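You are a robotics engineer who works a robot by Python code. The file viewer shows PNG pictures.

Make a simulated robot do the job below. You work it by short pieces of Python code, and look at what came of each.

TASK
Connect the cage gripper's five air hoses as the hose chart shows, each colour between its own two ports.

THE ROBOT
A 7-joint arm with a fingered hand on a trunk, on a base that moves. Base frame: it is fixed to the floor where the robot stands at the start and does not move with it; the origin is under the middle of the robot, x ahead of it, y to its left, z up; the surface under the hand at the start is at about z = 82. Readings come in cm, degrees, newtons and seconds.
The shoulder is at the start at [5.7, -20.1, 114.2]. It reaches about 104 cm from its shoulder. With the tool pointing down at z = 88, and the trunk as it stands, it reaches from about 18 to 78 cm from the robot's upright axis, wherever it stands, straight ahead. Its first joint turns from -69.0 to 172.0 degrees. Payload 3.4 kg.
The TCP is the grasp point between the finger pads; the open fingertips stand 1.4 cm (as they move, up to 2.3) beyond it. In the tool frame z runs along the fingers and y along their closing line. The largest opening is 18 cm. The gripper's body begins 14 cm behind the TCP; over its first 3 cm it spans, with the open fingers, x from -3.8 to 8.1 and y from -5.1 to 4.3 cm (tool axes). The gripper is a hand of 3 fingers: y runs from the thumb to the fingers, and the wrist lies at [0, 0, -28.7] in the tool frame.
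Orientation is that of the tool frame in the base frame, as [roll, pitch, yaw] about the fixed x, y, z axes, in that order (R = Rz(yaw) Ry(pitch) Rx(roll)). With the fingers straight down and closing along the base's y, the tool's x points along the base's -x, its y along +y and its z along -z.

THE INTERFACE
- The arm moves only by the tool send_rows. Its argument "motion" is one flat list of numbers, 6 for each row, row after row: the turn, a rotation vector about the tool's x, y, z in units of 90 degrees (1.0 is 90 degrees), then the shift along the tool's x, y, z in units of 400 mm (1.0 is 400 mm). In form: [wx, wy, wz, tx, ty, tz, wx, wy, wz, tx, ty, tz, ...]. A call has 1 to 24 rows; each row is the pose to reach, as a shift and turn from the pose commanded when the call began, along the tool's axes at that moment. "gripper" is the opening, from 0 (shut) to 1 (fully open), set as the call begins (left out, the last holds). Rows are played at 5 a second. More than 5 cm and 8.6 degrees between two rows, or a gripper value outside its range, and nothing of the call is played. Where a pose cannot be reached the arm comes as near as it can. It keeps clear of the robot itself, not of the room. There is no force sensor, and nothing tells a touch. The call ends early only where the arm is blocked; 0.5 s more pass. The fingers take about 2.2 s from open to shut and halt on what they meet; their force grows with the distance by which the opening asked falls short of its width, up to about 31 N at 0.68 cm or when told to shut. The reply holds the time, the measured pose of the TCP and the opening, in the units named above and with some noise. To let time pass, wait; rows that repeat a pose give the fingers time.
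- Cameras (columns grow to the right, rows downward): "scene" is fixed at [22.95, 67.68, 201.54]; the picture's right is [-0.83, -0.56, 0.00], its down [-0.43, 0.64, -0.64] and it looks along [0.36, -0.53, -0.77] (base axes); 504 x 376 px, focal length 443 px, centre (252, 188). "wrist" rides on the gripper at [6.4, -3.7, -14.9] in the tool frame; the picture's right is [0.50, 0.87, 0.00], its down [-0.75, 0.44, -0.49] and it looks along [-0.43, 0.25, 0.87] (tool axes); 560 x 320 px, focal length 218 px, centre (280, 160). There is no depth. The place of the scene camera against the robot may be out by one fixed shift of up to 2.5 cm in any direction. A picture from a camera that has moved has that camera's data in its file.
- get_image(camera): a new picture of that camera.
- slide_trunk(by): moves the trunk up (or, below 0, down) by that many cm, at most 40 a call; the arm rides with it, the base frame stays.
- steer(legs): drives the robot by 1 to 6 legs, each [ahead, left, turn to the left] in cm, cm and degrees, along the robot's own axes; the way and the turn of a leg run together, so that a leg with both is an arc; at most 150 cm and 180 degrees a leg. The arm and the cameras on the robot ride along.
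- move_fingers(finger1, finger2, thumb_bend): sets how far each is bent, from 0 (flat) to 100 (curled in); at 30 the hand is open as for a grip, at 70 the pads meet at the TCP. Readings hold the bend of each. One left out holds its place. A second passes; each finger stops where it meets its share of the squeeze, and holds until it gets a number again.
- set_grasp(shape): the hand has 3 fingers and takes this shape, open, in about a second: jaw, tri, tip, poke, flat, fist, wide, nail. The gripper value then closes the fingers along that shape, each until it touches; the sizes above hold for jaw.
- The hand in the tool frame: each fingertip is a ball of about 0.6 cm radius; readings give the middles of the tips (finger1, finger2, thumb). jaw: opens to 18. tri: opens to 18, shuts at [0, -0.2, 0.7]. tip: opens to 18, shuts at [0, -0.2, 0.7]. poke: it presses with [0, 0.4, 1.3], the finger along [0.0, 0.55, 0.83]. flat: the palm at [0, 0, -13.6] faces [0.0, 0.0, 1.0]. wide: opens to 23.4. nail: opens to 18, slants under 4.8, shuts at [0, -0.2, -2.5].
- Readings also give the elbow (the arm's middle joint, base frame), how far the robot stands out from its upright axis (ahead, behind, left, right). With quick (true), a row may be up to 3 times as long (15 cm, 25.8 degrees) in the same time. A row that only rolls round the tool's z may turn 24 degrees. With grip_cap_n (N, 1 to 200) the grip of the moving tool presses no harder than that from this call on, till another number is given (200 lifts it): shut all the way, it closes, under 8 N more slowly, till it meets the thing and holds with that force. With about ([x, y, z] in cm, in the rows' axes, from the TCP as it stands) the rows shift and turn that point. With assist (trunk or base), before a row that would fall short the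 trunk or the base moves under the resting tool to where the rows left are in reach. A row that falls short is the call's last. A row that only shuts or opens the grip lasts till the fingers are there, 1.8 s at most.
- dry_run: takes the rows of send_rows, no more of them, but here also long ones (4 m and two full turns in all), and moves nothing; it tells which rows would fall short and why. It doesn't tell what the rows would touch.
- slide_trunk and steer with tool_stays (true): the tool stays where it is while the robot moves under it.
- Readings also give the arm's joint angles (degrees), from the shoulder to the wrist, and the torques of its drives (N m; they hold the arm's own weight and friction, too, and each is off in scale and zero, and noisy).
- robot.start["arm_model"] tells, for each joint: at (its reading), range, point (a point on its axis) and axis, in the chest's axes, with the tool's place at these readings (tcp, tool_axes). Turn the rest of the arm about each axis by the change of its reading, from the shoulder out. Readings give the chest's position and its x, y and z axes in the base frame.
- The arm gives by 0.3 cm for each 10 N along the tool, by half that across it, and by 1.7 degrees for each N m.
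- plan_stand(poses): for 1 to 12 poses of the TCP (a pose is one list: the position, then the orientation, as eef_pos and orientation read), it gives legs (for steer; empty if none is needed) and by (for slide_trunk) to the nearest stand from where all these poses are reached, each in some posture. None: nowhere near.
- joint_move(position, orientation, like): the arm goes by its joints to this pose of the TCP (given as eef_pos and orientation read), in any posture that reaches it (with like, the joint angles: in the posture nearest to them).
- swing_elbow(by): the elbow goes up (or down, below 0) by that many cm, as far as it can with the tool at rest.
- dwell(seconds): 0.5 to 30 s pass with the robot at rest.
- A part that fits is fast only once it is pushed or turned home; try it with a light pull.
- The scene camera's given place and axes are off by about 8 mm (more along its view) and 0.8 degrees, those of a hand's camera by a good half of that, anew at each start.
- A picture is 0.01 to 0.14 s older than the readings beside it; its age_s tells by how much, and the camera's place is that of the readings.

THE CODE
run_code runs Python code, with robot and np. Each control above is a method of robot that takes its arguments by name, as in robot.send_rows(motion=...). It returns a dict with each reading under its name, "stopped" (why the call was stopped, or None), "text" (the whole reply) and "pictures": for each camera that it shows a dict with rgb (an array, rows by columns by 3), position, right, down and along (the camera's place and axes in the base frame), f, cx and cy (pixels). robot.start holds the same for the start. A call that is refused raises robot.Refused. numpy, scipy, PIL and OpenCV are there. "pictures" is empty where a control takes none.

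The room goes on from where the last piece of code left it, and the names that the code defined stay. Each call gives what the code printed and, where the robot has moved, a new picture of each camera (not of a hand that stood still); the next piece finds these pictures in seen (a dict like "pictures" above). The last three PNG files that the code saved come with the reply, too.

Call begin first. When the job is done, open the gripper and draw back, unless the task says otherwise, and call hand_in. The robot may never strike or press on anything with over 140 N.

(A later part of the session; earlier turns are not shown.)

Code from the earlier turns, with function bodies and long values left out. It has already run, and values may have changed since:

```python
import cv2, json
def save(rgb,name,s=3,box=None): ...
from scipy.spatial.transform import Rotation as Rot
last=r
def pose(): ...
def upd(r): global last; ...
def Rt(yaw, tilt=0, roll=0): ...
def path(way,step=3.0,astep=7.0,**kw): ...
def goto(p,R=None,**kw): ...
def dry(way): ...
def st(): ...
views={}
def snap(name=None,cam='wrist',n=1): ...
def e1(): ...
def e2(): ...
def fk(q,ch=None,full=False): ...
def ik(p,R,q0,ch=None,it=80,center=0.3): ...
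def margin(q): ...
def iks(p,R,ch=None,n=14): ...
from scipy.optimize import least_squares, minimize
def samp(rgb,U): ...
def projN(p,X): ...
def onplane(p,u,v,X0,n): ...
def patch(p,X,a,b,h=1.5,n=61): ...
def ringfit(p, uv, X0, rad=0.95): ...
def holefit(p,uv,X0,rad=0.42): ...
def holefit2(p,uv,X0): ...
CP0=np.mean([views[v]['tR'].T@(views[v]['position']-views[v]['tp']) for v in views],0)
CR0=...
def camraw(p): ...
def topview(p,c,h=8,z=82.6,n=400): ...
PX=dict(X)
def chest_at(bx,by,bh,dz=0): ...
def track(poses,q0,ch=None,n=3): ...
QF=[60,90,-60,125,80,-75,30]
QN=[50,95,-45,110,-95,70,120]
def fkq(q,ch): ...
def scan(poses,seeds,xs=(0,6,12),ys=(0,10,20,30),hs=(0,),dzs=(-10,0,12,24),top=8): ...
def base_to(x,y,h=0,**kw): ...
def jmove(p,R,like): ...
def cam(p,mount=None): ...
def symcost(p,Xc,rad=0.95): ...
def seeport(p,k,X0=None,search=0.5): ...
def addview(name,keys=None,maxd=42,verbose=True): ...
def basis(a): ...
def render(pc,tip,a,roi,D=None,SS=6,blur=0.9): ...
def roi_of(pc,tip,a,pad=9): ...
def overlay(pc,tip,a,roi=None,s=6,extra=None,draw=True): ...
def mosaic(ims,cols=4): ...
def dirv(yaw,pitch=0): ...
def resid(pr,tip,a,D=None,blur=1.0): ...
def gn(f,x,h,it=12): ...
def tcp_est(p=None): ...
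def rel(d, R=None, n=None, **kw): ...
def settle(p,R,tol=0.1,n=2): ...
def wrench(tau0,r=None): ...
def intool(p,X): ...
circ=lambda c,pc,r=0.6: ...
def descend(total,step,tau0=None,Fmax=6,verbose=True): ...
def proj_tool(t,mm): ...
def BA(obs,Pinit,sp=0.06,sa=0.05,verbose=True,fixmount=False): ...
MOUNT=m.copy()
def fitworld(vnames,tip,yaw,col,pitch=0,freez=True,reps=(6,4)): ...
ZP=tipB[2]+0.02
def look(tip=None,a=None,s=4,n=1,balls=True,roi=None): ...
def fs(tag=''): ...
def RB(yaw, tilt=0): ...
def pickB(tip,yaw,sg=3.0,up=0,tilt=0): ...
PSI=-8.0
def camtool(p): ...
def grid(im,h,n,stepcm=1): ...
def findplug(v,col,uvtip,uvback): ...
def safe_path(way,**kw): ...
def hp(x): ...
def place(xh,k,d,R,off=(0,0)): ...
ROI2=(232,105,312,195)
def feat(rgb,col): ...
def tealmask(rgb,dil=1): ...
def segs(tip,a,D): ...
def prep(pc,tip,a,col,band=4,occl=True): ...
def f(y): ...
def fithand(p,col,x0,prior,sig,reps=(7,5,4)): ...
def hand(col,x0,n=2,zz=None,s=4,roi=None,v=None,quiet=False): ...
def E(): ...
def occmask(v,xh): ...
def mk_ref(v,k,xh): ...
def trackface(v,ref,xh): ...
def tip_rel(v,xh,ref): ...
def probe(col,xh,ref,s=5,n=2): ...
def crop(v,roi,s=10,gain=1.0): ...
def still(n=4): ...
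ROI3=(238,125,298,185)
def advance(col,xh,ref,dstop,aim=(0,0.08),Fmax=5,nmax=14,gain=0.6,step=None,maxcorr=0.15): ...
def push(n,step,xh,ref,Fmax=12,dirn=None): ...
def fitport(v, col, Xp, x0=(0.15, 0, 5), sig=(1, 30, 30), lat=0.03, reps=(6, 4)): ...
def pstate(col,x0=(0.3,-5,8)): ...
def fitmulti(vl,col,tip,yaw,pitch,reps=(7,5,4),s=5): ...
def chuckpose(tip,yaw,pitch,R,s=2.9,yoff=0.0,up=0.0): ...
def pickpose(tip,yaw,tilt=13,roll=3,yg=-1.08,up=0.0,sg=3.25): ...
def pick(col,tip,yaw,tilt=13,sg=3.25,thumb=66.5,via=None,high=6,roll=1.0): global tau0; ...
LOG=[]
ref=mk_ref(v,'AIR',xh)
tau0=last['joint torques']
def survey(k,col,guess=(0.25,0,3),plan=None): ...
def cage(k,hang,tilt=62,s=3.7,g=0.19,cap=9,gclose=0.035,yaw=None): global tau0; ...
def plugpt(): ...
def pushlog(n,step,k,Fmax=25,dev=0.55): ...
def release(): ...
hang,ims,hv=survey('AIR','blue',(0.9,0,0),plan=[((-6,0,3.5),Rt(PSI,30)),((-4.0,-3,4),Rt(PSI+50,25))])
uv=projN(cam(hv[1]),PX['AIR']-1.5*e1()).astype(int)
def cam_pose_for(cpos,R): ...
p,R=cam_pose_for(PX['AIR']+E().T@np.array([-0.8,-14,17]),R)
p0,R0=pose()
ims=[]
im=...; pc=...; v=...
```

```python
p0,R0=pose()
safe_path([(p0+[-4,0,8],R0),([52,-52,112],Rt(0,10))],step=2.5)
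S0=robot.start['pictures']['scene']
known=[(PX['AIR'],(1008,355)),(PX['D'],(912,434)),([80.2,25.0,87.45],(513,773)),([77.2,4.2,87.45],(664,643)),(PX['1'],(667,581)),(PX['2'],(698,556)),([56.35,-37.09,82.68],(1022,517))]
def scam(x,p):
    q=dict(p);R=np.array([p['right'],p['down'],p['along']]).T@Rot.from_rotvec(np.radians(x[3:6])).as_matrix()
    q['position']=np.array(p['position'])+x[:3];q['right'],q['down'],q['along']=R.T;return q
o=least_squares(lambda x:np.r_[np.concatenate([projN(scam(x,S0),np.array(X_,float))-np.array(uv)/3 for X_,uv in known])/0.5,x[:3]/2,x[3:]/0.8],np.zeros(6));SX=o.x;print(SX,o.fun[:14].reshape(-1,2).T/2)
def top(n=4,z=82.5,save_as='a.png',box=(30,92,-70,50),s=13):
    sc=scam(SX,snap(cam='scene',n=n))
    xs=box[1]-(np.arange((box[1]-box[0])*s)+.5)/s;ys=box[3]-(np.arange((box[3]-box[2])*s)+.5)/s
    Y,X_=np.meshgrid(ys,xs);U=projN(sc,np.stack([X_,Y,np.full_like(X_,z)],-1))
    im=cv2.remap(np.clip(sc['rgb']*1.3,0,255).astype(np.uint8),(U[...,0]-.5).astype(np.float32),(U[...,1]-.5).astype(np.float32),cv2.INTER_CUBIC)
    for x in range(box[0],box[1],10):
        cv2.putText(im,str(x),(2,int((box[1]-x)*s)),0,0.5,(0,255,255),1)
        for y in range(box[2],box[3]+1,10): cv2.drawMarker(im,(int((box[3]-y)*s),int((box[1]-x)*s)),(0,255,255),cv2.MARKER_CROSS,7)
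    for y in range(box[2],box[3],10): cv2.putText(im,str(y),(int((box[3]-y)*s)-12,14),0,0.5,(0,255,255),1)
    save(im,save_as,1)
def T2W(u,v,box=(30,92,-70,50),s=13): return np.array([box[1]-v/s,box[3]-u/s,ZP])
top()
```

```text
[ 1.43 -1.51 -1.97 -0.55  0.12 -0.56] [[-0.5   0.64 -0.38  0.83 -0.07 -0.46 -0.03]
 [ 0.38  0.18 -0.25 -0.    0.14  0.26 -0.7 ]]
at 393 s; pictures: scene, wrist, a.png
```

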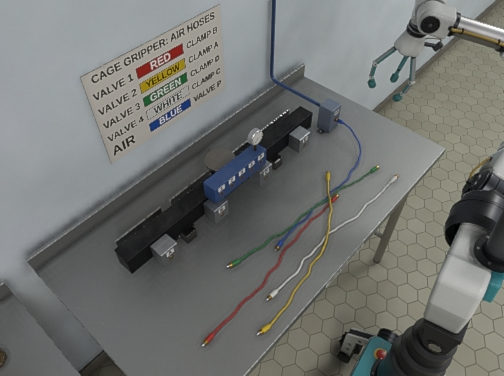

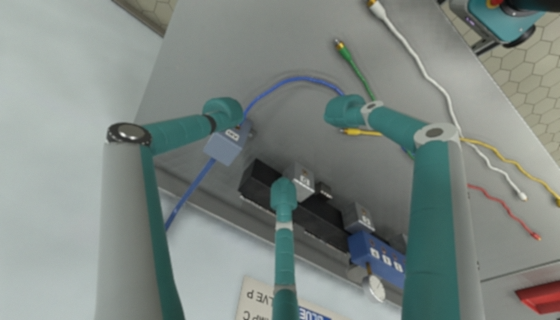

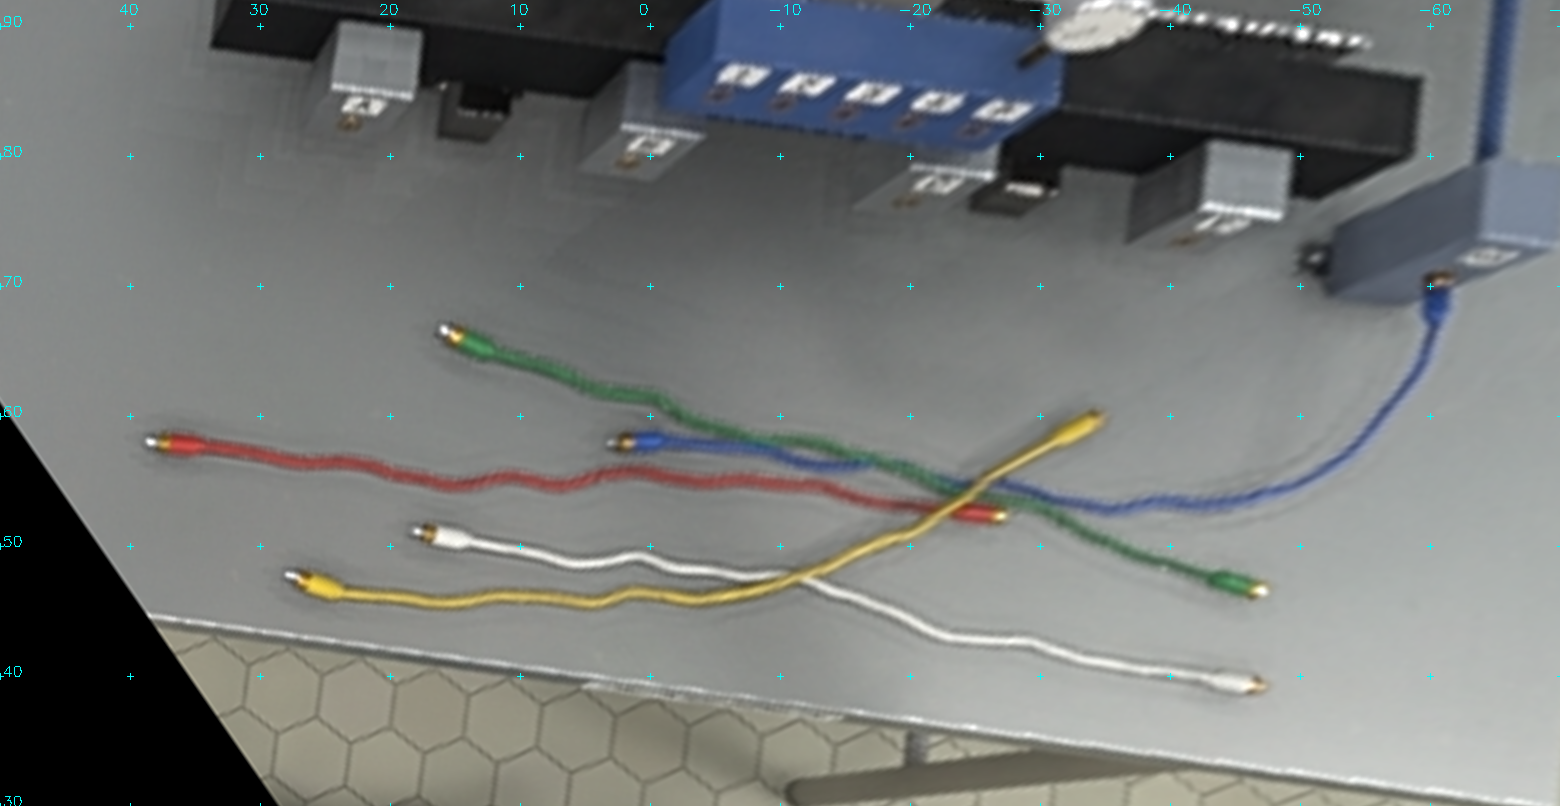

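```python
# tidy port table: one plane and even spacing, from the measured ports
PX['B']=PX['C']+(PX['C']-PX['D']);PX['A']=PX['C']+2*(PX['C']-PX['D'])
for i,k in enumerate('4321'): PX[k]=PX['P']+e2()*4.4*(i+1)
print(PX)
def margin2(q): return min(margin(q),abs(q[5])*0.8)
def track(poses,q0,ch=None,n=3):
    q=np.array(q0,float);out=[];err=0
    q,e=ik(np.array(poses[0][0],float),poses[0][1],q,ch,it=50);out.append(q);worst=margin2(q);err=e
    for (pa,Ra),(pb,Rb) in zip(poses,poses[1:]):
        if err>0.5: return out*2,0,err
        pa=np.array(pa,float);pb=np.array(pb,float);rv=Rot.from_matrix(Ra.T@Rb).as_rotvec()
        for i in range(1,n+1):
            q,e=ik(pa+(pb-pa)*i/n,Ra@Rot.from_rotvec(rv*i/n).as_matrix(),q,ch,it=22);worst=min(worst,margin2(q));err=max(err,e)
        out.append(q)
    return out,worst,err
def jobposes(tip,yaw,k):
    p,R=pickpose(tip,yaw,13,1)
    return [(p+[0,0,8],R),(p,R),(PX[k]-9*e1()+[0,0,1],Rt(PSI,12)),(PX[k]-3*e1()+[0,0,1],Rt(PSI,12))]
def cageposes(k): return [(PX[k]-6*e1()+[0,0,4],Rt(PSI,30)),(PX[k]-4*e1()+[0,0,4],Rt(PSI,62)),(PX[k]-2.5*e1(),Rt(PSI,62))]
np.set_printoptions(precision=0,suppress=True,linewidth=170)
tipW=T2W(412,530);yawW=83
st()
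res=scan(jobposes(tipW,yawW,'C'),[QF,[60,80,-45,100,-90,85,40],[100,10,-95,100,90,-80,-60]],xs=(4,13),ys=(15,30,45,55),dzs=(0,12),top=10)
print()
res=scan(cageposes('C'),[QF,QN],xs=(-6,4,13),ys=(10,25,40),dzs=(-10,0,12),top=10)
np.set_printoptions(precision=2,suppress=True,linewidth=170)
```

```text
{'1': array([78.03,  2.57, 95.44]), '2': array([77.42, -1.79, 95.44]), '3': array([76.81, -6.15, 95.44]), '4': array([ 76.2 , -10.5 ,  95.44]), 'A': array([80.09, 24.85, 87.44]), 'AIR': array([ 68.88, -55.51,  87.47]), 'B': array([77.21,  4.27, 87.45]), 'C': array([ 74.32, -16.31,  87.46]), 'D': array([ 71.43, -36.89,  87.47]), 'P': array([ 75.59, -14.86,  95.44])}
pos [52.08, -51.84, 112.29] ori [-180.0, 9.8, 180.0] w 7.22 q [23.6, 114.0, 3.2, 111.0, 116.0, -91.8, -69.6] base [8.24, 0.97, -0.1] trunk [-27.1, 27.2]
37 (4, 15, 0, 12) [  78.   36.  -92.  103. -103.   69.   75.] [  82.   51.  -84.   76. -104.   73.  125.] [ 40. -25. 118.] [ 35. -33. 122.]
36 (4, 45, 0, 12) [ 59.  73. -73. 102. -92.  68.  33.] [ 78.  58. -76.  38. -92.  70.  77.] [ 21. -11. 120.] [ 31.  -6. 122.]
33 (13, 55, 0, 12) [ 28.  92. -52. 107. -83.  57.  17.] [ 64.  68. -56.  40. -96.  73.  66.] [ 20.  -4. 128.] [ 33.  -0. 121.]
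33 (4, 15, 0, 0) [ 92.  37. -93. 108. -91.  73.  78.] [ 97.  52. -90.  78. -96.  81. 125.] [ 41. -26. 114.] [ 35. -34. 117.]
32 (4, 30, 0, 12) [  71.   57.  -84.  107. -100.   69.   56.] [ 79.  59. -80.  64. -99.  70. 104.] [ 30. -21. 118.] [ 31. -22. 122.]
31 (4, 30, 0, 0) [ 88.  59. -88. 113. -88.  76.  59.] [ 94.  61. -86.  67. -95.  80. 105.] [ 31. -22. 113.] [ 31. -22. 116.]
26 (4, 45, 0, 0) [ 78.  77. -78. 107. -84.  79.  36.] [ 93.  60. -83.  42. -92.  80.  80.] [ 20. -12. 113.] [ 31.  -7. 115.]
23 (4, 55, 0, 0) [  76.   86.  -74.  120.   97.  -79. -139.] [  92.   50.  -73.   28.   80.  -82. -104.] [ 15.  -4. 115.] [ 36.   7. 115.]
23 (13, 45, 0, 12) [ 40.  83. -59. 116. -95.  64.  37.] [ 60.  73. -58.  63. -97.  71.  86.] [ 24. -13. 123.] [ 30. -11. 121.]
23 (4, 55, 0, 0) [  63.   85.  -61.  120.   96.  -80. -139.] [  91.   49.  -71.   28.   78.  -83. -104.] [ 15.  -4. 114.] [ 36.   7. 115.]

40 (-6, 10, 0, 12) [ 49.  48. -73. 101.  -8. -58.  -3.] [ 44.  43. -68.  93. -12. -53.  -4.] [ 19. -37. 108.] [ 19. -35. 105.]
36 (-6, 25, 0, 0) [ 57.  67. -68. 107.  12. -48. -14.] [ 52.  63. -65. 101.   8. -45. -14.] [ 13. -30. 106.] [ 14. -28. 103.]
32 (-6, 10, 0, 0) [ 66.  54. -80. 112.   7. -66.  -6.] [ 58.  50. -74. 106.   2. -63.  -8.] [ 21. -40. 104.] [ 21. -38. 100.]
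32 (-6, 25, 0, -10) [ 74.  70. -74. 112.  26. -54. -20.] [ 66.  67. -70. 108.  21. -51. -20.] [ 14. -31. 101.] [ 15. -30.  98.]
28 (-6, 25, 0, 12) [ 40.  59. -59.  96.  -4. -40.  -8.] [ 38.  54. -57.  88.  -8. -35.  -8.] [ 13. -27. 111.] [ 13. -25. 108.]
27 (-6, 40, 0, -10) [ 68.  78. -66. 100.  40. -38. -38.] [ 62.  75. -63.  95.  35. -34. -36.] [  9. -17. 102.] [ 10. -17. 100.]
27 (4, 25, 0, 12) [ 31.  72. -61. 111. -15. -44.   8.] [ 28.  67. -59. 103. -19. -40.   8.] [ 16. -31. 116.] [ 17. -30. 112.]
27 (-6, 10, 0, -10) [ 82.  56. -84. 117.  20. -71.  -9.] [ 73.  53. -78. 113.  15. -69. -11.] [ 23. -40. 101.] [ 23. -39.  97.]
25 (-6, 40, 0, -10) [  81.   78.  -70.   82. -112.   35.  110.] [  74.   75.  -66.   78. -113.   31.  110.] [ 10. -17. 104.] [ 11. -17. 102.]
24 (-6, 25, 0, -10) [  81.   70.  -66.   99. -135.   52.  138.] [  63.   66.  -49.   97. -140.   51.  133.] [ 15. -31. 103.] [ 15. -29.  98.]
at 393 s; pictures: none, as the robot has not moved
```

```python
upd(robot.send_rows(motion=[0]*6,gripper=0.15))
upd(robot.slide_trunk(by=10));st()
base_to(4,25);st()
p,R=pickpose(tipW,yawW,13,1);pt=np.array([50,5,112.]);Rr=Rt(45,10)
q,e=ik(pt,Rr,[71,57,-84,107,-100,69,56]);print(q,e)
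r=jmove(pt,Rr,q);st()
safe_path([(p+[0,0,9],R)],step=2.5);st()
def findnear(v,col,tip,yaw):
    best=None
    for dx,dy in [(0,0),(.5,0),(-.5,0),(0,.5),(0,-.5)]:
        x,s=fitworld([v],np.array(tip)+[dx,dy,0],yaw,col,freez=False,reps=(7,4))
        pr=prep(cam(v),x[:3],dirv(*x[3:5]),col);sc_=resid(pr,x[:3],dirv(*x[3:5])).std()/pr[3].std(0).mean()
        if best is None or sc_<best[0]: best=(sc_,x)
    x=best[1];print('plug',x,'score %.2f'%best[0],'from guess',x[:3]-tip)
    return x[:3].copy(),x[3],overlay(cam(v),x[:3],dirv(x[3],x[4]),s=6)
v=snap(n=3);tipW,yawW,im=findnear(v,'white',tipW,yawW);save(im,'a.png',1)
```

```text
pos [52.08, -52.07, 122.06] ori [-180.0, 9.8, -179.9] w 2.74 q [9.7, 108.9, 14.8, 108.4, 111.7, -95.8, -67.9] base [8.24, 0.96, -0.1] trunk [-37.1, 17.2]
pos [47.79, -26.76, 122.55] ori [-179.6, 10.0, -179.9] w 2.74 q [9.7, 108.7, 14.7, 108.1, 111.6, -95.8, -68.2] base [3.68, 25.3, 0.0] trunk [-37.0, 17.3]
[110.62  62.87 -92.53 109.88 -76.96  90.33  93.02] 5.339648668119441e-14
pos [50.13, 4.98, 112.07] ori [179.7, 9.9, -135.0] w 2.74 q [107.2, 61.0, -88.2, 110.4, -78.1, 92.1, 95.6] base [3.68, 25.29, 0.0] trunk [-37.0, 17.3]
pos [49.74, 14.98, 92.77] ori [179.2, 13.0, -97.3] w 2.74 q [89.1, 50.8, -96.3, 108.7, -88.0, 71.4, 64.1] base [3.69, 25.29, 0.0] trunk [-37.0, 17.3]
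plug [51.7  18.46 82.69 62.84 -0.2 ] score 0.69 from guess [ 0.47  0.15 -0.  ]
at 409 s; pictures: scene, wrist, a.png
```

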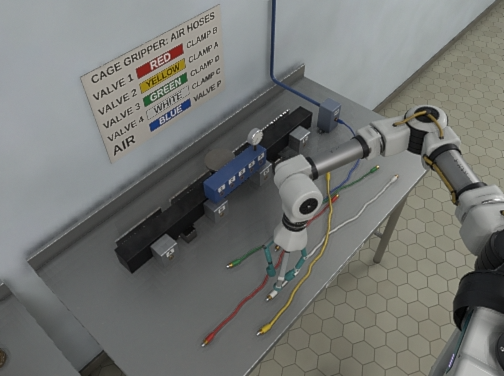

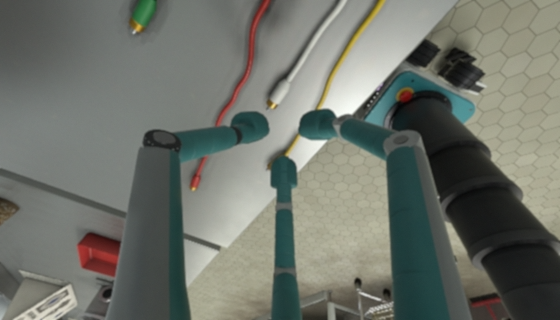

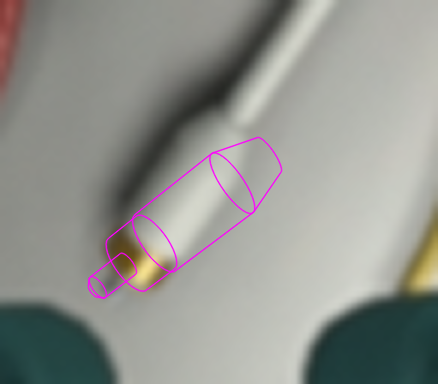

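```python
def prepW(pc,tip,a):
    roi=roi_of(pc,tip,a,12);x0,y0,x1,y1=roi;rgb=pc['rgb'][y0:y1,x0:x1].astype(np.float32)
    L=np.log(rgb.mean(-1)+15);L=cv2.GaussianBlur(L,(0,0),0.5)
    gx=cv2.Sobel(L,cv2.CV_32F,1,0,ksize=3)/8;gy=cv2.Sobel(L,cv2.CV_32F,0,1,ksize=3)/8
    br=(rgb[...,0]-rgb[...,2])/(rgb.sum(-1)+30)*3
    M=~tealmask(rgb,2)
    A=render(pc,tip,a,roi);near=cv2.dilate((A[...,1]>0.4).astype(np.uint8),np.ones((11,11),np.uint8))>0
    return pc,roi,gx,gy,br,M,near&~tealmask(rgb,1)
def costW(pr,tip,a):
    pc,roi,gx,gy,br,M,Mc=pr
    A=render(pc,tip,a,roi,blur=0.8)
    B=A[...,2]+A[...,1];ax=cv2.Sobel(B,cv2.CV_32F,1,0,ksize=3)/8;ay=cv2.Sobel(B,cv2.CV_32F,0,1,ksize=3)/8
    w=np.hypot(ax,ay)+1e-9;gn_=np.abs(ax*gx+ay*gy)/w
    e=(w*np.tanh(gn_/0.08))[M].sum()/(w[M].sum()+3)
    c=A[...,1][Mc];b=br[Mc];cc=np.corrcoef(c,b)[0,1] if c.std()>1e-4 else 0
    return -e-1.5*cc
def nm(f,x0,h):
    x0=np.array(x0,float);o=minimize(f,x0,method='Nelder-Mead',options={'initial_simplex':np.vstack([x0,x0+np.diag(h)]),'xatol':0.02,'fatol':1e-4,'maxfev':350});return o.x,o.fun
_fitworld=fitworld
def fitworld(vn,tip,yaw,col,pitch=0,freez=True,reps=(6,4)):
    if col!='white': return _fitworld(vn,tip,yaw,col,pitch,freez,reps)
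    x=np.r_[(np.array(tip)-dirv(yaw)*1.35)[:2],yaw];y0=yaw
    ta=lambda x:(np.r_[x[:2],ZP]+dirv(x[2])*1.35,dirv(x[2]))
    for rep in range(2):
        prs=[prepW(cam(views[v] if isinstance(v,str) else v),*ta(x)) for v in vn]
        x,c=nm(lambda x:sum(costW(p,*ta(x)) for p in prs)/len(prs)+((x[2]-y0)/40)**2,x,[.2,.2,4])
    return np.r_[ta(x)[0],x[2],0],c
_fithand=fithand
def fithand(p,col,x0,prior,sig,reps=(7,5,4)):
    if col!='white': return _fithand(p,col,x0,prior,sig,reps)
    pc=camtool(p);x=np.array(x0[:5],float);x[1]=prior[1];idx=[0,2,3,4];x00=x.copy()
    def full(y): z=x.copy();z[idx]=y;return z
    for rep in range(2):
        pr=prepW(pc,*hp(x))
        y,c=nm(lambda y:costW(pr,*hp(full(y)))+0.01*(((y-np.array([-0.55,3.25,-3,10]))/np.array([.2,.3,6,3]))**2).sum(),x[idx],[.15,.15,4,4]);x=full(y)
    return np.r_[x,0],c
x,c=fitworld([v],T2W(412,530),83,'white');print(x,c)
tipW=x[:3].copy();yawW=x[3]
save(overlay(cam(v),tipW,dirv(yawW),s=8),'a.png',1)
```

```text
[51.35 18.54 82.7  79.1   0.  ] -2.1275417493908573
at 409 s; pictures: a.png
```

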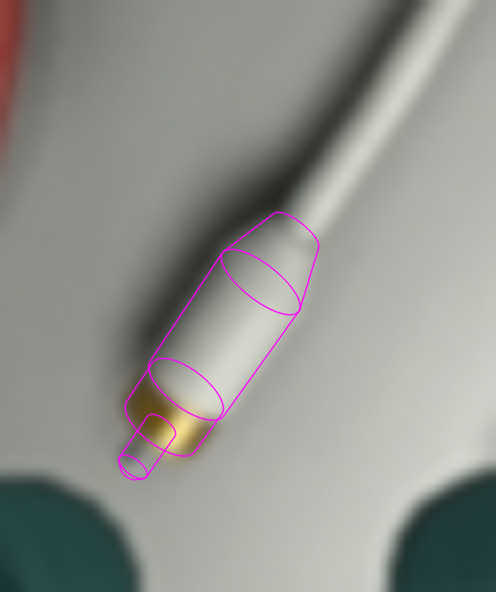

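```python
import functools
_hand=hand
ZZ=1.05
xh=pick('white',tipW,yawW,high=3)
```

```text
refit [51.47 18.61 82.7  78.8   0.  ] res -2.201 moved [0.13 0.08 0.  ]
touch z 83.57 nominal 83.64 F [1.8 0.6 4.1] plug in tool [-0.04 -0.94  0.89]
 [49.86, 15.34, 83.62] [70.0, 70.0, 62.0] [[0.67, 0.31, 0.64], [-0.54, 0.3, 0.73], [0.08, -2.47, 0.76]] 1.36 F [3.36 1.12 3.35]
 [49.64, 15.34, 83.6] [70.0, 70.0, 65.0] [[0.55, 0.34, 0.75], [-0.48, 0.37, 0.78], [-0.04, -1.75, 0.7]] 0.81 F [0.69 2.88 0.9 ]
 [49.78, 15.43, 85.88] [69.0, 70.0, 65.0] [[0.8, 0.27, 0.67], [-0.39, 0.35, 0.66], [-0.02, -1.91, 0.76]] 0.86 F [ 0.43  1.6  -3.02]
hand [-0.5   1.25  3.15  2.11 11.41  0.  ] res -2.117 | world tip [50.85 18.73 84.67] yaw 80.5 pitch 1.8
still [0.005, 0.004]
at 427 s; pictures: scene, wrist, a.png
```

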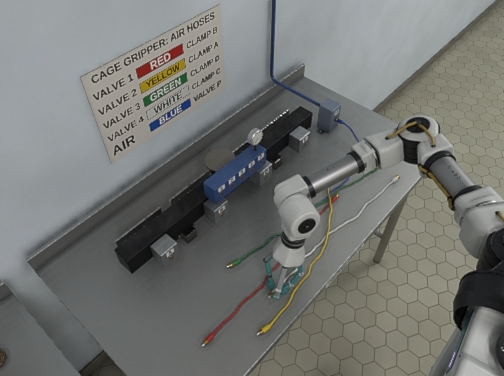

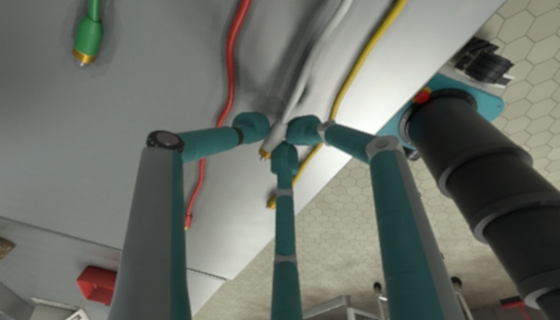

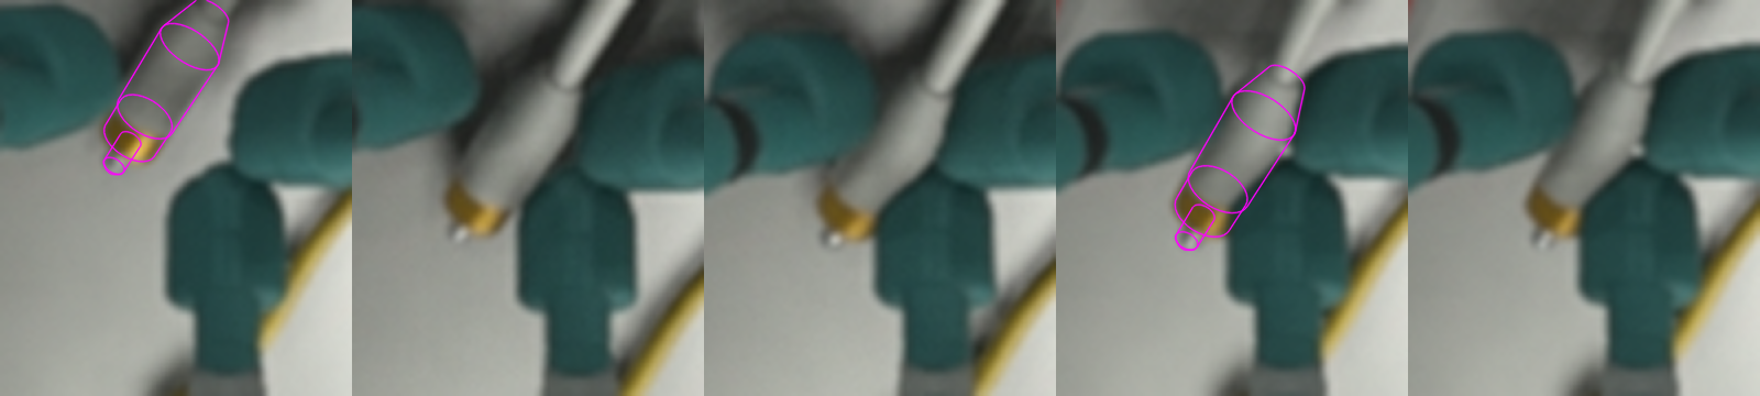

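```python
def carry(col,xh,k,vias,tilt=13,dyaw=0,d=2.6):
    p0,R0=pose()
    p,R=place(xh,k,d+3,Rt(PSI+dyaw,tilt))
    way=[(p0+[0,0,2.5],R0)]+[(np.array(v[:3],float),Rt(v[3],tilt)) for v in vias]+[(p,R)]
    t=dry(way+[place(xh,k,-0.5,R)])
    if not t.startswith('every'): print(t);raise RuntimeError('reach')
    for w in way:
        path([w],step=1.0,astep=4)
        if last['grip_width']<0.55: print('grip',last['fingertips']);raise RuntimeError('lost?')
    fs()
    xh,im,v=hand(col,xh,s=6)
    return xh,im,v
xh,im,v=carry('white',xh,'C',[(58,12,90,55),(64,2,90,20),(66,-10,89,0)]);st()
print(seeport(v,'C'))
save(mosaic([im,crop(v,ROI2,6,1.4)]),'a.png',1)
```

```text
[65.55, -14.74, 88.64] [69.0, 70.0, 65.0] [[0.8, 0.27, 0.67], [-0.39, 0.35, 0.66], [-0.02, -1.91, 0.76]] 0.87 F [-1.08  1.55 -0.17]
hand [-0.61  1.05  3.04  2.06  9.89  0.  ] res -2.058 | world tip [ 68.75 -15.71  87.78] yaw -6.3 pitch 3.3
pos [65.55, -14.74, 88.64] ori [179.9, 13.2, 171.7] w 0.87 q [86.5, 62.5, -96.1, 81.2, -97.4, 67.6, 119.1] base [3.68, 25.29, 0.0] trunk [-37.0, 17.3]
{'uv': array([239.73, 192.47]), 'X': array([ 74.31, -16.36,  87.52]), 'cost': np.float64(0.057155123596313265), 'teal': np.float64(0.0), 'dark': np.float64(0.3840606975507621), 'dist': np.float64(23.92498061673888), 'off': array([-0.05,  0.06])}
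at 439 s; pictures: scene, wrist, a.png
```

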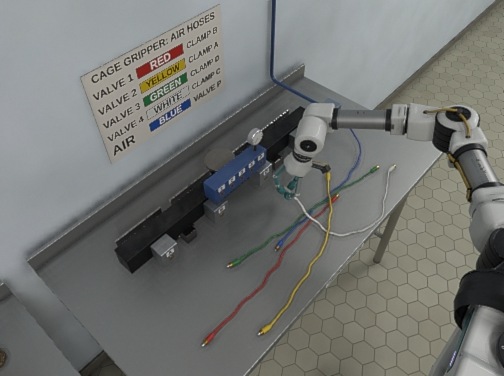

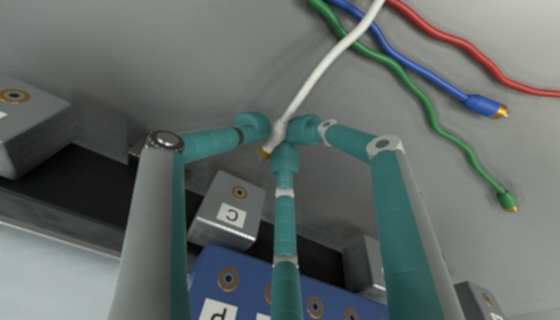

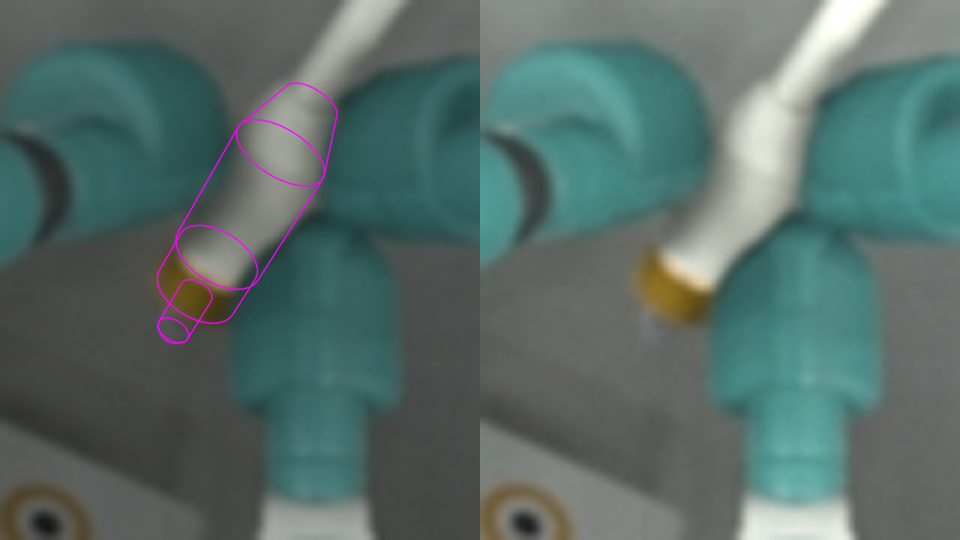

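```python
def stage1(col,xh,k,tilt,dyaw=None,aimz=0.15,Fmax=5.0,dmax=0.55):
    global ref,tau0,LOG
    R=Rt(PSI+(-xh[3] if dyaw is None else dyaw),tilt)
    p,R=place(xh,k,2.4,R,off=(0,aimz));safe_path([(p,R)],step=0.8,astep=3)
    xh,im,v=hand(col,xh,s=7)
    LOG=[];ref=mk_ref(v,k,xh)
    rel(0.4*e1());tau0=last['joint torques']
    ims=advance(col,xh,ref,dmax,aim=(0,aimz),nmax=18,Fmax=Fmax)
    save(mosaic([im[100:520,:420]]+ims[-7:]),'a.png',1)
    return xh
def advance(col,xh,ref,dstop,aim=(0,0.08),Fmax=5,nmax=14,gain=0.6,maxcorr=0.15):
    global tau0
    ims=[];taus=[];aim=np.array(aim)
    for i in range(nmax):
        v=snap(n=2);d,w,q=tip_rel(v,xh,ref)
        if d[0]<-0.35: taus.append(last['joint torques']);tau0=np.mean(taus[-4:],0)
        F=E()@wrench(tau0)
        print('tip',d,'q %.2f'%q,'F',F.round(1),np.array(last['fingertips']).ravel())
        ims.append(crop(v,ROI3,7,1.6));LOG.append(v)
        if F[0]<-Fmax or d[0]>=dstop: break
        s=0.4 if d[0]<-1.2 else 0.2
        if -0.6<d[0]<-0.25 and np.abs(d[1:]-aim).max()>0.13: s=0.03
        c=np.clip(-gain*(d[1:]-aim),-maxcorr,maxcorr);c[np.abs(d[1:]-aim)<0.04]=0
        if d[0]>-0.05: c*=0.5
        rel(E().T@np.r_[s,c])
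    return ims
xh=stage1('white',xh,'C',14.5)
```

```text
hand [-0.64  1.05  3.04  3.61  9.77  0.  ] res -2.085 | world tip [ 72.01 -15.8   87.57] yaw -6.3 pitch 4.8
tip [-1.89  0.09  0.  ] q 0.13 F [0. 0. 0.] [ 0.8   0.27  0.67 -0.39  0.35  0.66 -0.02 -1.91  0.76]
tip [-1.54  0.08  0.09] q 0.19 F [ 0.1  0.2 -0.9] [ 0.89  0.32  0.67 -0.39  0.35  0.66 -0.02 -1.91  0.76]
tip [-1.19  0.01  0.17] q 0.28 F [ 0.1  0.  -0.1] [ 0.89  0.32  0.67 -0.39  0.35  0.66 -0.02 -1.91  0.76]
tip [-0.97  0.01  0.17] q 0.30 F [ 0.1  0.  -0. ] [ 0.89  0.32  0.67 -0.39  0.35  0.66 -0.02 -1.91  0.76]
tip [-0.79  0.05  0.17] q 0.32 F [ 0.5  0.2 -0.2] [ 0.89  0.32  0.67 -0.39  0.35  0.66 -0.02 -1.91  0.76]
tip [-0.54 -0.04  0.17] q 0.37 F [-0.2  0.  -0.7] [ 0.89  0.32  0.67 -0.39  0.35  0.66 -0.02 -1.91  0.76]
tip [-0.37  0.01  0.21] q 0.37 F [-0.8 -0.4  0.1] [ 0.89  0.32  0.67 -0.39  0.35  0.66 -0.02 -1.91  0.76]
tip [-0.25 -0.02  0.2 ] q 0.35 F [-0.8  0.   0.8] [ 0.89  0.32  0.67 -0.39  0.35  0.66 -0.02 -1.91  0.76]
tip [ 0.01 -0.04  0.17] q 0.40 F [-0.9 -0.   0.9] [ 0.89  0.32  0.67 -0.39  0.35  0.66 -0.02 -1.91  0.76]
tip [ 0.23 -0.03  0.09] q 0.39 F [ 0.  -0.2  0.5] [ 0.89  0.32  0.67 -0.39  0.35  0.66 -0.02 -1.91  0.76]
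tip [ 0.32 -0.06  0.09] q 0.41 F [-2.3 -0.4  0.2] [ 0.89  0.32  0.67 -0.39  0.35  0.66 -0.02 -1.91  0.76]
tip [0.57 0.   0.05] q 0.42 F [-1.8  0.1 -1.4] [ 1.05  0.27  0.84 -0.3   0.31  0.66 -0.02 -1.91  0.76]
at 454 s; pictures: scene, wrist, a.png
```

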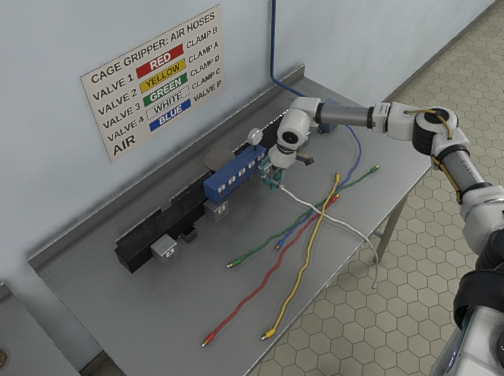

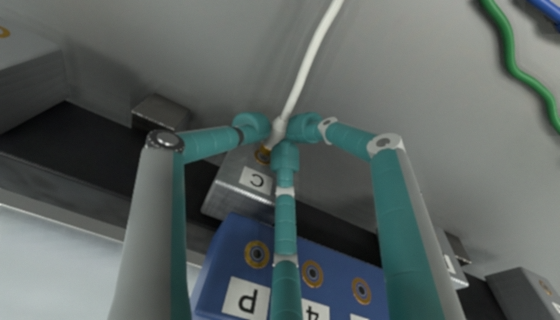

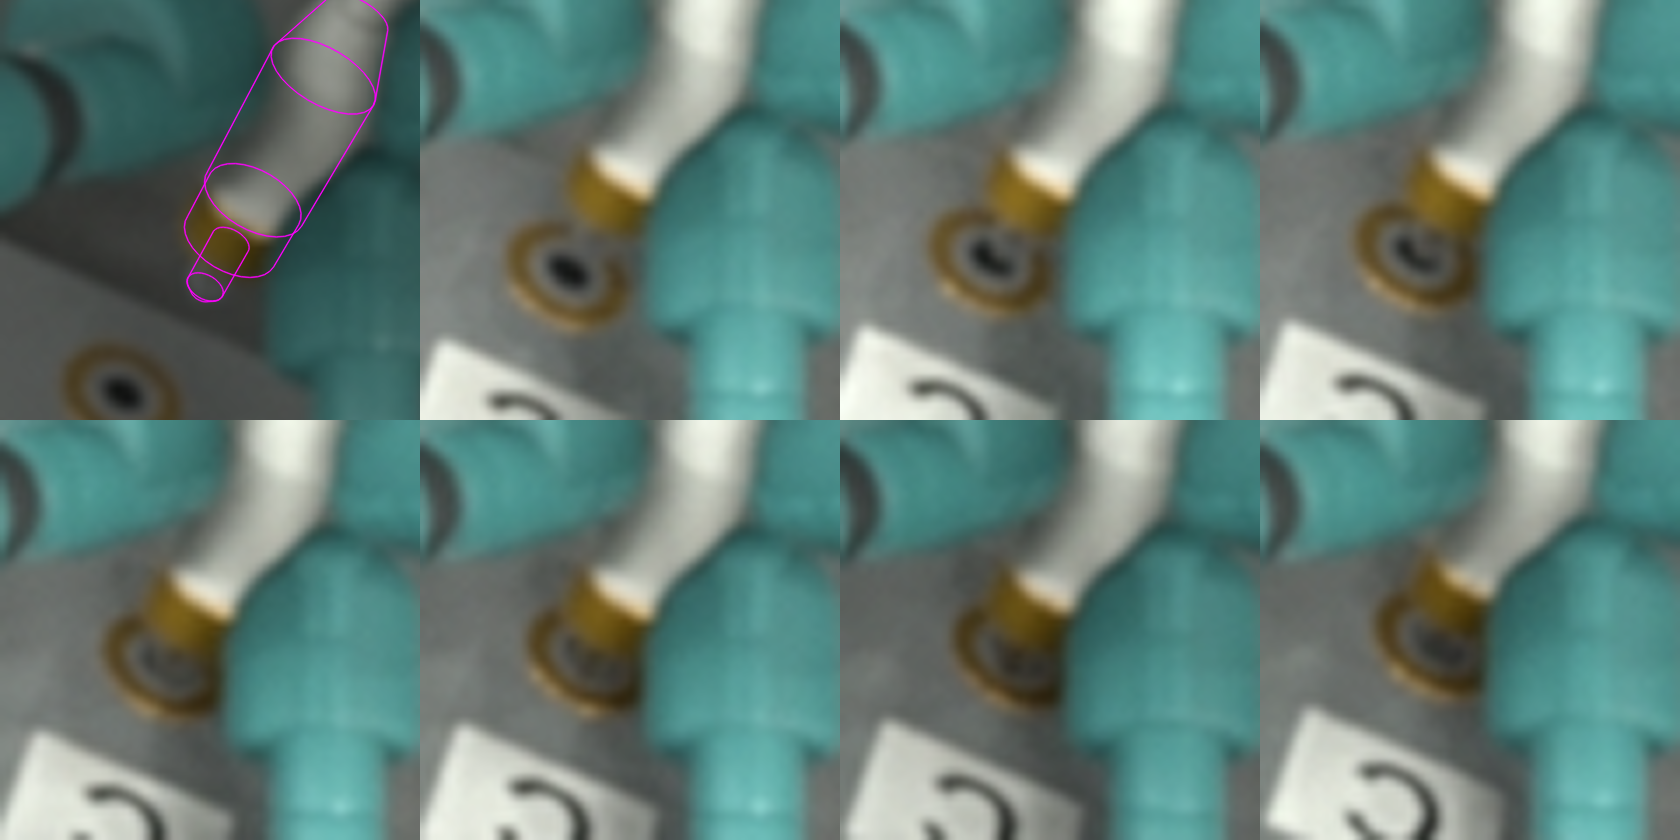

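```python
ims=[crop(snap(n=2),ROI2,5,1.5)]
for i in range(4):
    rel(-0.2*e1());v=snap(n=2);d,w,q=tip_rel(v,xh,ref);print(d,E()@wrench(tau0),np.array(last['fingertips']).ravel());ims.append(crop(v,ROI2,5,1.5));LOG.append(v)
save(mosaic(ims,5),'a.png',1)
sc=snap(cam='scene',n=3);save(crop(sc,(250,150,420,310),5,1.3),'b.png',1)
```

```text
[ 0.35 -0.03  0.22] [ 0.3   0.33 -1.62] [ 1.05  0.27  0.84 -0.3   0.31  0.66 -0.02 -1.91  0.76]
[ 0.1  -0.04  0.27] [ 1.28  0.42 -1.32] [ 0.91  0.3   0.79 -0.3   0.31  0.66 -0.02 -1.91  0.76]
[-0.02 -0.03  0.21] [ 0.99  0.36 -0.87] [ 0.91  0.3   0.79 -0.3   0.31  0.66 -0.02 -1.91  0.76]
[-0.11  0.03  0.09] [ 1.88  0.4  -1.34] [ 0.91  0.3   0.79 -0.3   0.31  0.66 -0.02 -1.91  0.76]
at 458 s; pictures: scene, wrist, a.png, b.png
```

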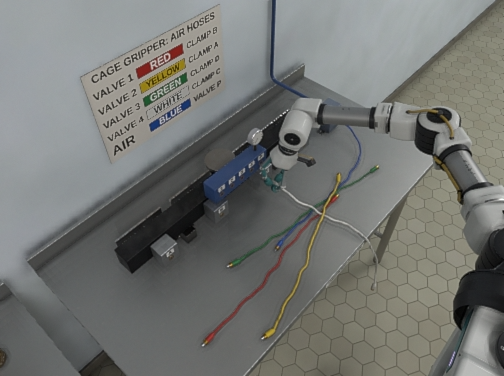

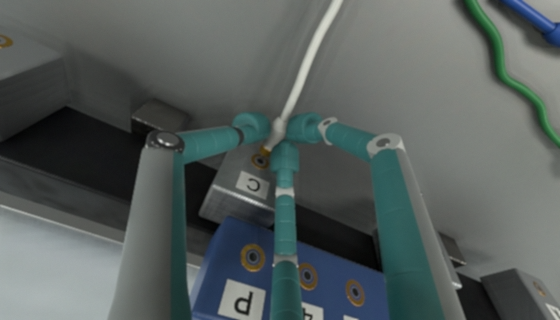

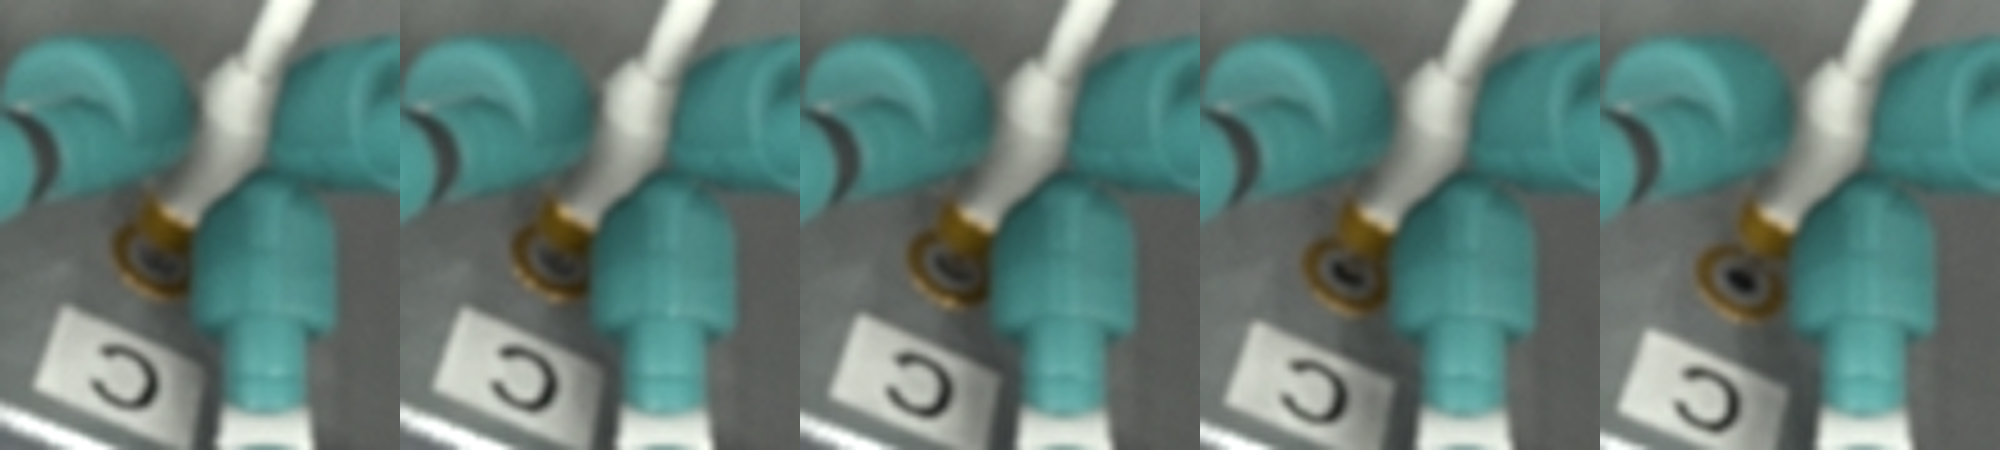

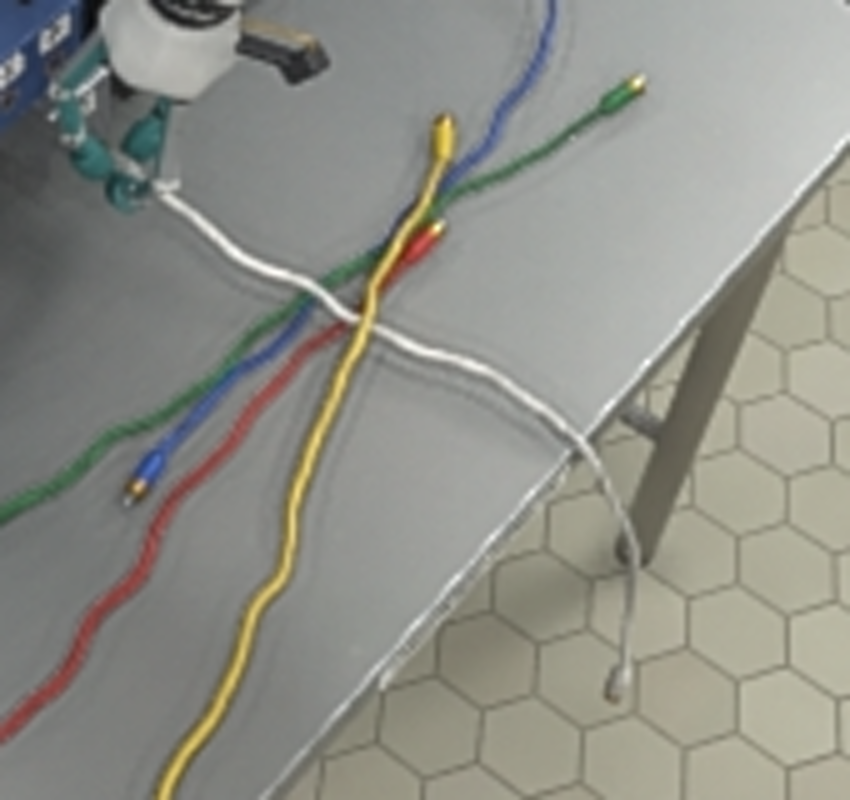

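```python
rel(-2.0*e1(),step=0.5)
for b in (66.5,67.2):
    upd(robot.move_fingers(thumb_bend=b));upd(robot.dwell(seconds=0.6));fs()
    if last['fingertips'][2][1]>-1.75: break
xh,im,v=hand('white',xh,s=7);print(still(3))
save(mosaic([im,crop(v,ROI2,7,1.4)]),'a.png',1)
```

```text
[68.98, -14.96, 88.64] [68.0, 71.0, 65.0] [[1.03, 0.29, 0.81], [-0.3, 0.31, 0.66], [-0.01, -1.75, 0.76]] 0.86 F [ 0.12 -0.14  1.02]
 [68.97, -14.96, 88.64] [68.0, 71.0, 66.0] [[1.11, 0.12, 0.83], [-0.3, 0.31, 0.66], [-0.03, -1.77, 0.96]] 0.87 F [ 0.55 -0.3   1.  ]
hand [-0.65  1.05  2.8   7.11 10.33  0.  ] res -2.047 | world tip [ 71.85 -15.79  87.79] yaw -2.7 pitch 4.2
[0.005, 0.005]
at 462 s; pictures: scene, wrist, a.png
```

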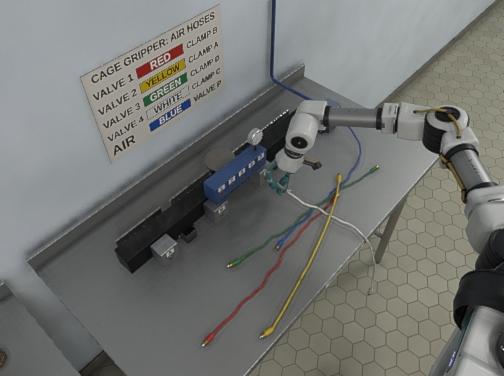

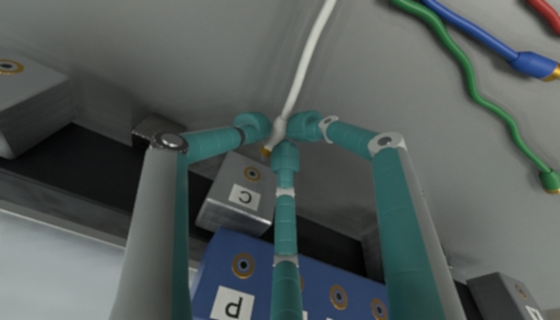

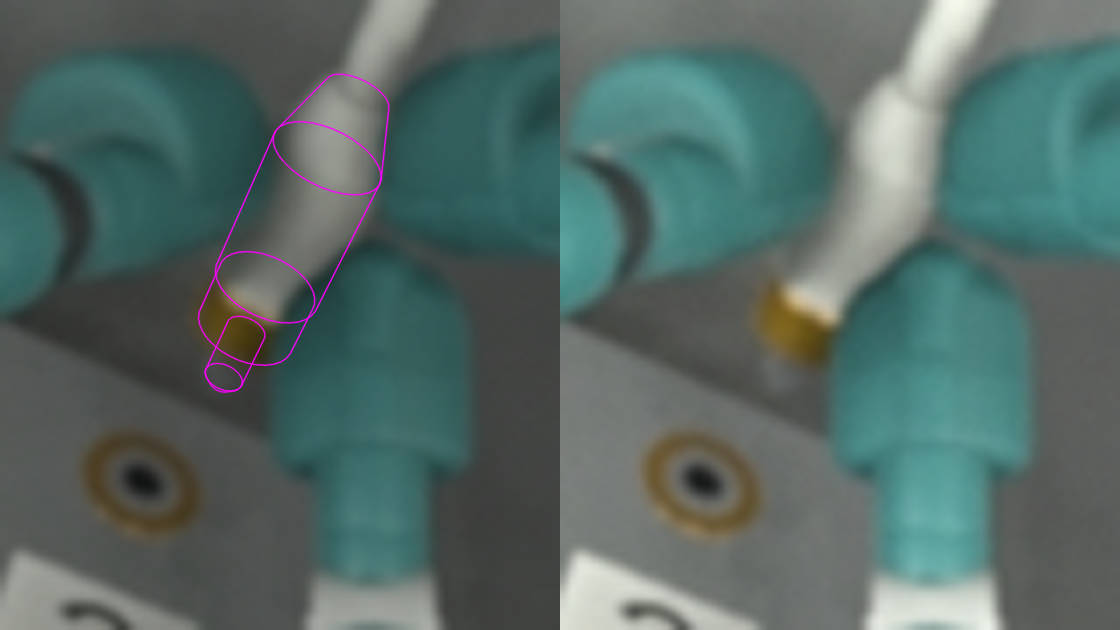

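```python
def setdown(yaw=None,tilt=12):
    global tau0
    pe,Re=tcp_est();h=-Re[:,0];yw=np.degrees(np.arctan2(h[1],h[0])) if yaw is None else yaw
    goto([pe[0],pe[1],84.4],Rt(yw,tilt,1),step=0.7,astep=3);rel([0,0,-0.2]);tau0=last['joint torques']
    for i in range(10):
        rel([0,0,-0.1])
        if wrench(tau0)[2]>3: break
    upd(robot.move_fingers(thumb_bend=63));upd(robot.move_fingers(thumb_bend=60,finger1=70,finger2=70));fs()
setdown()
v=snap(n=2);pe,Re=tcp_est(v);t,a=hp(xh);w=Re@a;tp=pe+Re@t;tp[2]=ZP
x,c=fitworld([v],tp,np.degrees(np.arctan2(w[1],w[0])),'white');print(x,c,tp)
save(overlay(cam(v),x[:3],dirv(x[3]),ROI2,s=7),'a.png',1)
```

```text
[68.98, -15.14, 83.93] [70.0, 70.0, 61.0] [[0.46, 0.28, 0.69], [-0.63, -0.02, 0.71], [0.03, -3.52, 1.1]] 2.39 F [ 0.07 -1.73  3.74]
[ 71.91 -16.62  82.7   -3.26   0.  ] -2.2434182922595847 [ 71.86 -15.96  82.7 ]
at 471 s; pictures: scene, wrist, a.png
```

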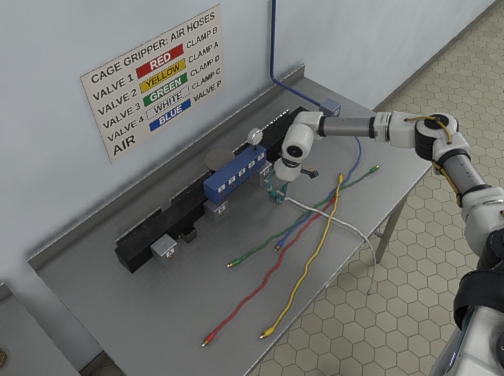

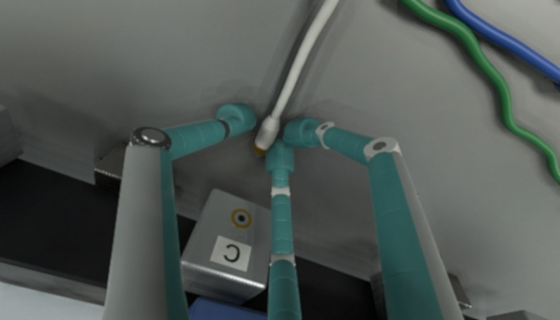

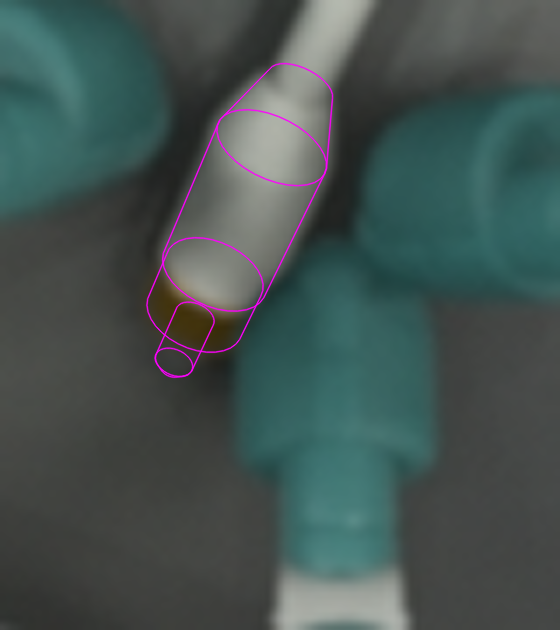

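```python
def pick(col,tip,yaw,tilt=13,sg=3.4,thumb=67,via=None,high=6,roll=1.0,cap=13):
    global tau0
    upd(robot.send_rows(motion=[0]*6,grip_cap_n=cap))
    upd(robot.move_fingers(finger1=70,finger2=70,thumb_bend=60))
    p,R=pickpose(tip,yaw,tilt,roll,sg=sg,up=2.2)
    safe_path((via or [])+[(p+[0,0,high],R),(p,R)],step=2);settle(p,R,tol=0.15,n=1)
    v2=snap(n=2);x,s=fitworld([v2],tip,yaw,col,freez=False);print('refit',x,'res %.3f'%s,'moved',x[:3]-tip)
    ims=[overlay(cam(v2),x[:3],dirv(x[3]),ROI2,s=4)]
    if np.linalg.norm(x[:3]-tip)>0.9 or abs(x[3]-yaw)>12:
        save(mosaic(ims),'a.png',1.5);raise RuntimeError('plug not where expected')
    tip=x[:3].copy();yaw=x[3]
    p,R=pickpose(tip,yaw,tilt,roll,sg=sg,up=1.1);settle(p,R,tol=0.08)
    rel([0,0,-0.55]);tau0=last['joint torques']
    for i in range(12):
        rel([0,0,-0.08]);F=wrench(tau0)
        if F[2]>3.2 : break
    v=snap();print('touch z',round(tcp_est(v)[0][2],2),'nominal',round(p[2]-1.1,2),'F',F.round(1),'plug in tool',intool(v,tip-dirv(yaw)*sg))
    ims.append(crop(v,ROI2,4))
    for i in range(3):
        upd(robot.move_fingers(thumb_bend=thumb));upd(robot.dwell(seconds=0.5));fs()
        if last['fingertips'][2][1]>-2.15: break
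        rel([0,0,0.1])
    ims.append(crop(snap(),ROI2,4))
    rel([0,0,0.6],step=0.3);fs();upd(robot.move_fingers(thumb_bend=thumb));rel([0,0,1.8],step=0.5);fs()
    xh,im,v=hand(col,[-0.6,1.05,sg-0.1,0,tilt],zz=1.05);ims+=[im,crop(v,ROI2,4)];print('still',still(3))
    save(mosaic(ims,5),'a.png',1.1)
    return xh
rel([0,0,1.0],step=0.5)
xh=pick('white',x[:3],x[3],high=0.2,sg=3.45)
```

```text
refit [ 72.09 -16.37  82.7   -2.53   0.  ] res -2.207 moved [0.18 0.25 0.  ]
touch z 83.51 nominal 83.64 F [-3.   1.   6.1] plug in tool [ 0.02 -1.08  0.82]
 [68.45, -15.36, 83.5] [70.0, 69.0, 66.0] [[0.62, 0.4, 0.65], [-0.65, 0.45, 0.82], [0.0, -1.72, 0.85]] 0.72 F [-2.67 -1.09  6.8 ]
 [68.31, -15.23, 83.87] [68.0, 69.0, 67.0] [[0.74, 0.69, 0.84], [-0.6, 0.7, 0.83], [0.11, -1.5, 0.87]] 0.78 F [ 0.18 -0.09 -1.41]
 [68.7, -15.13, 85.59] [68.0, 68.0, 67.0] [[0.68, 0.79, 0.9], [-0.62, 0.92, 0.86], [-0.03, -1.34, 0.65]] 0.78 F [-0.07 -0.25 -1.42]
hand [-0.35  1.05  3.41  2.65 10.37  0.  ] res -1.877 | world tip [ 72.28 -15.52  84.77] yaw 0.2 pitch 2.7
still [0.005, 0.005]
at 488 s; pictures: scene, wrist, a.png
```

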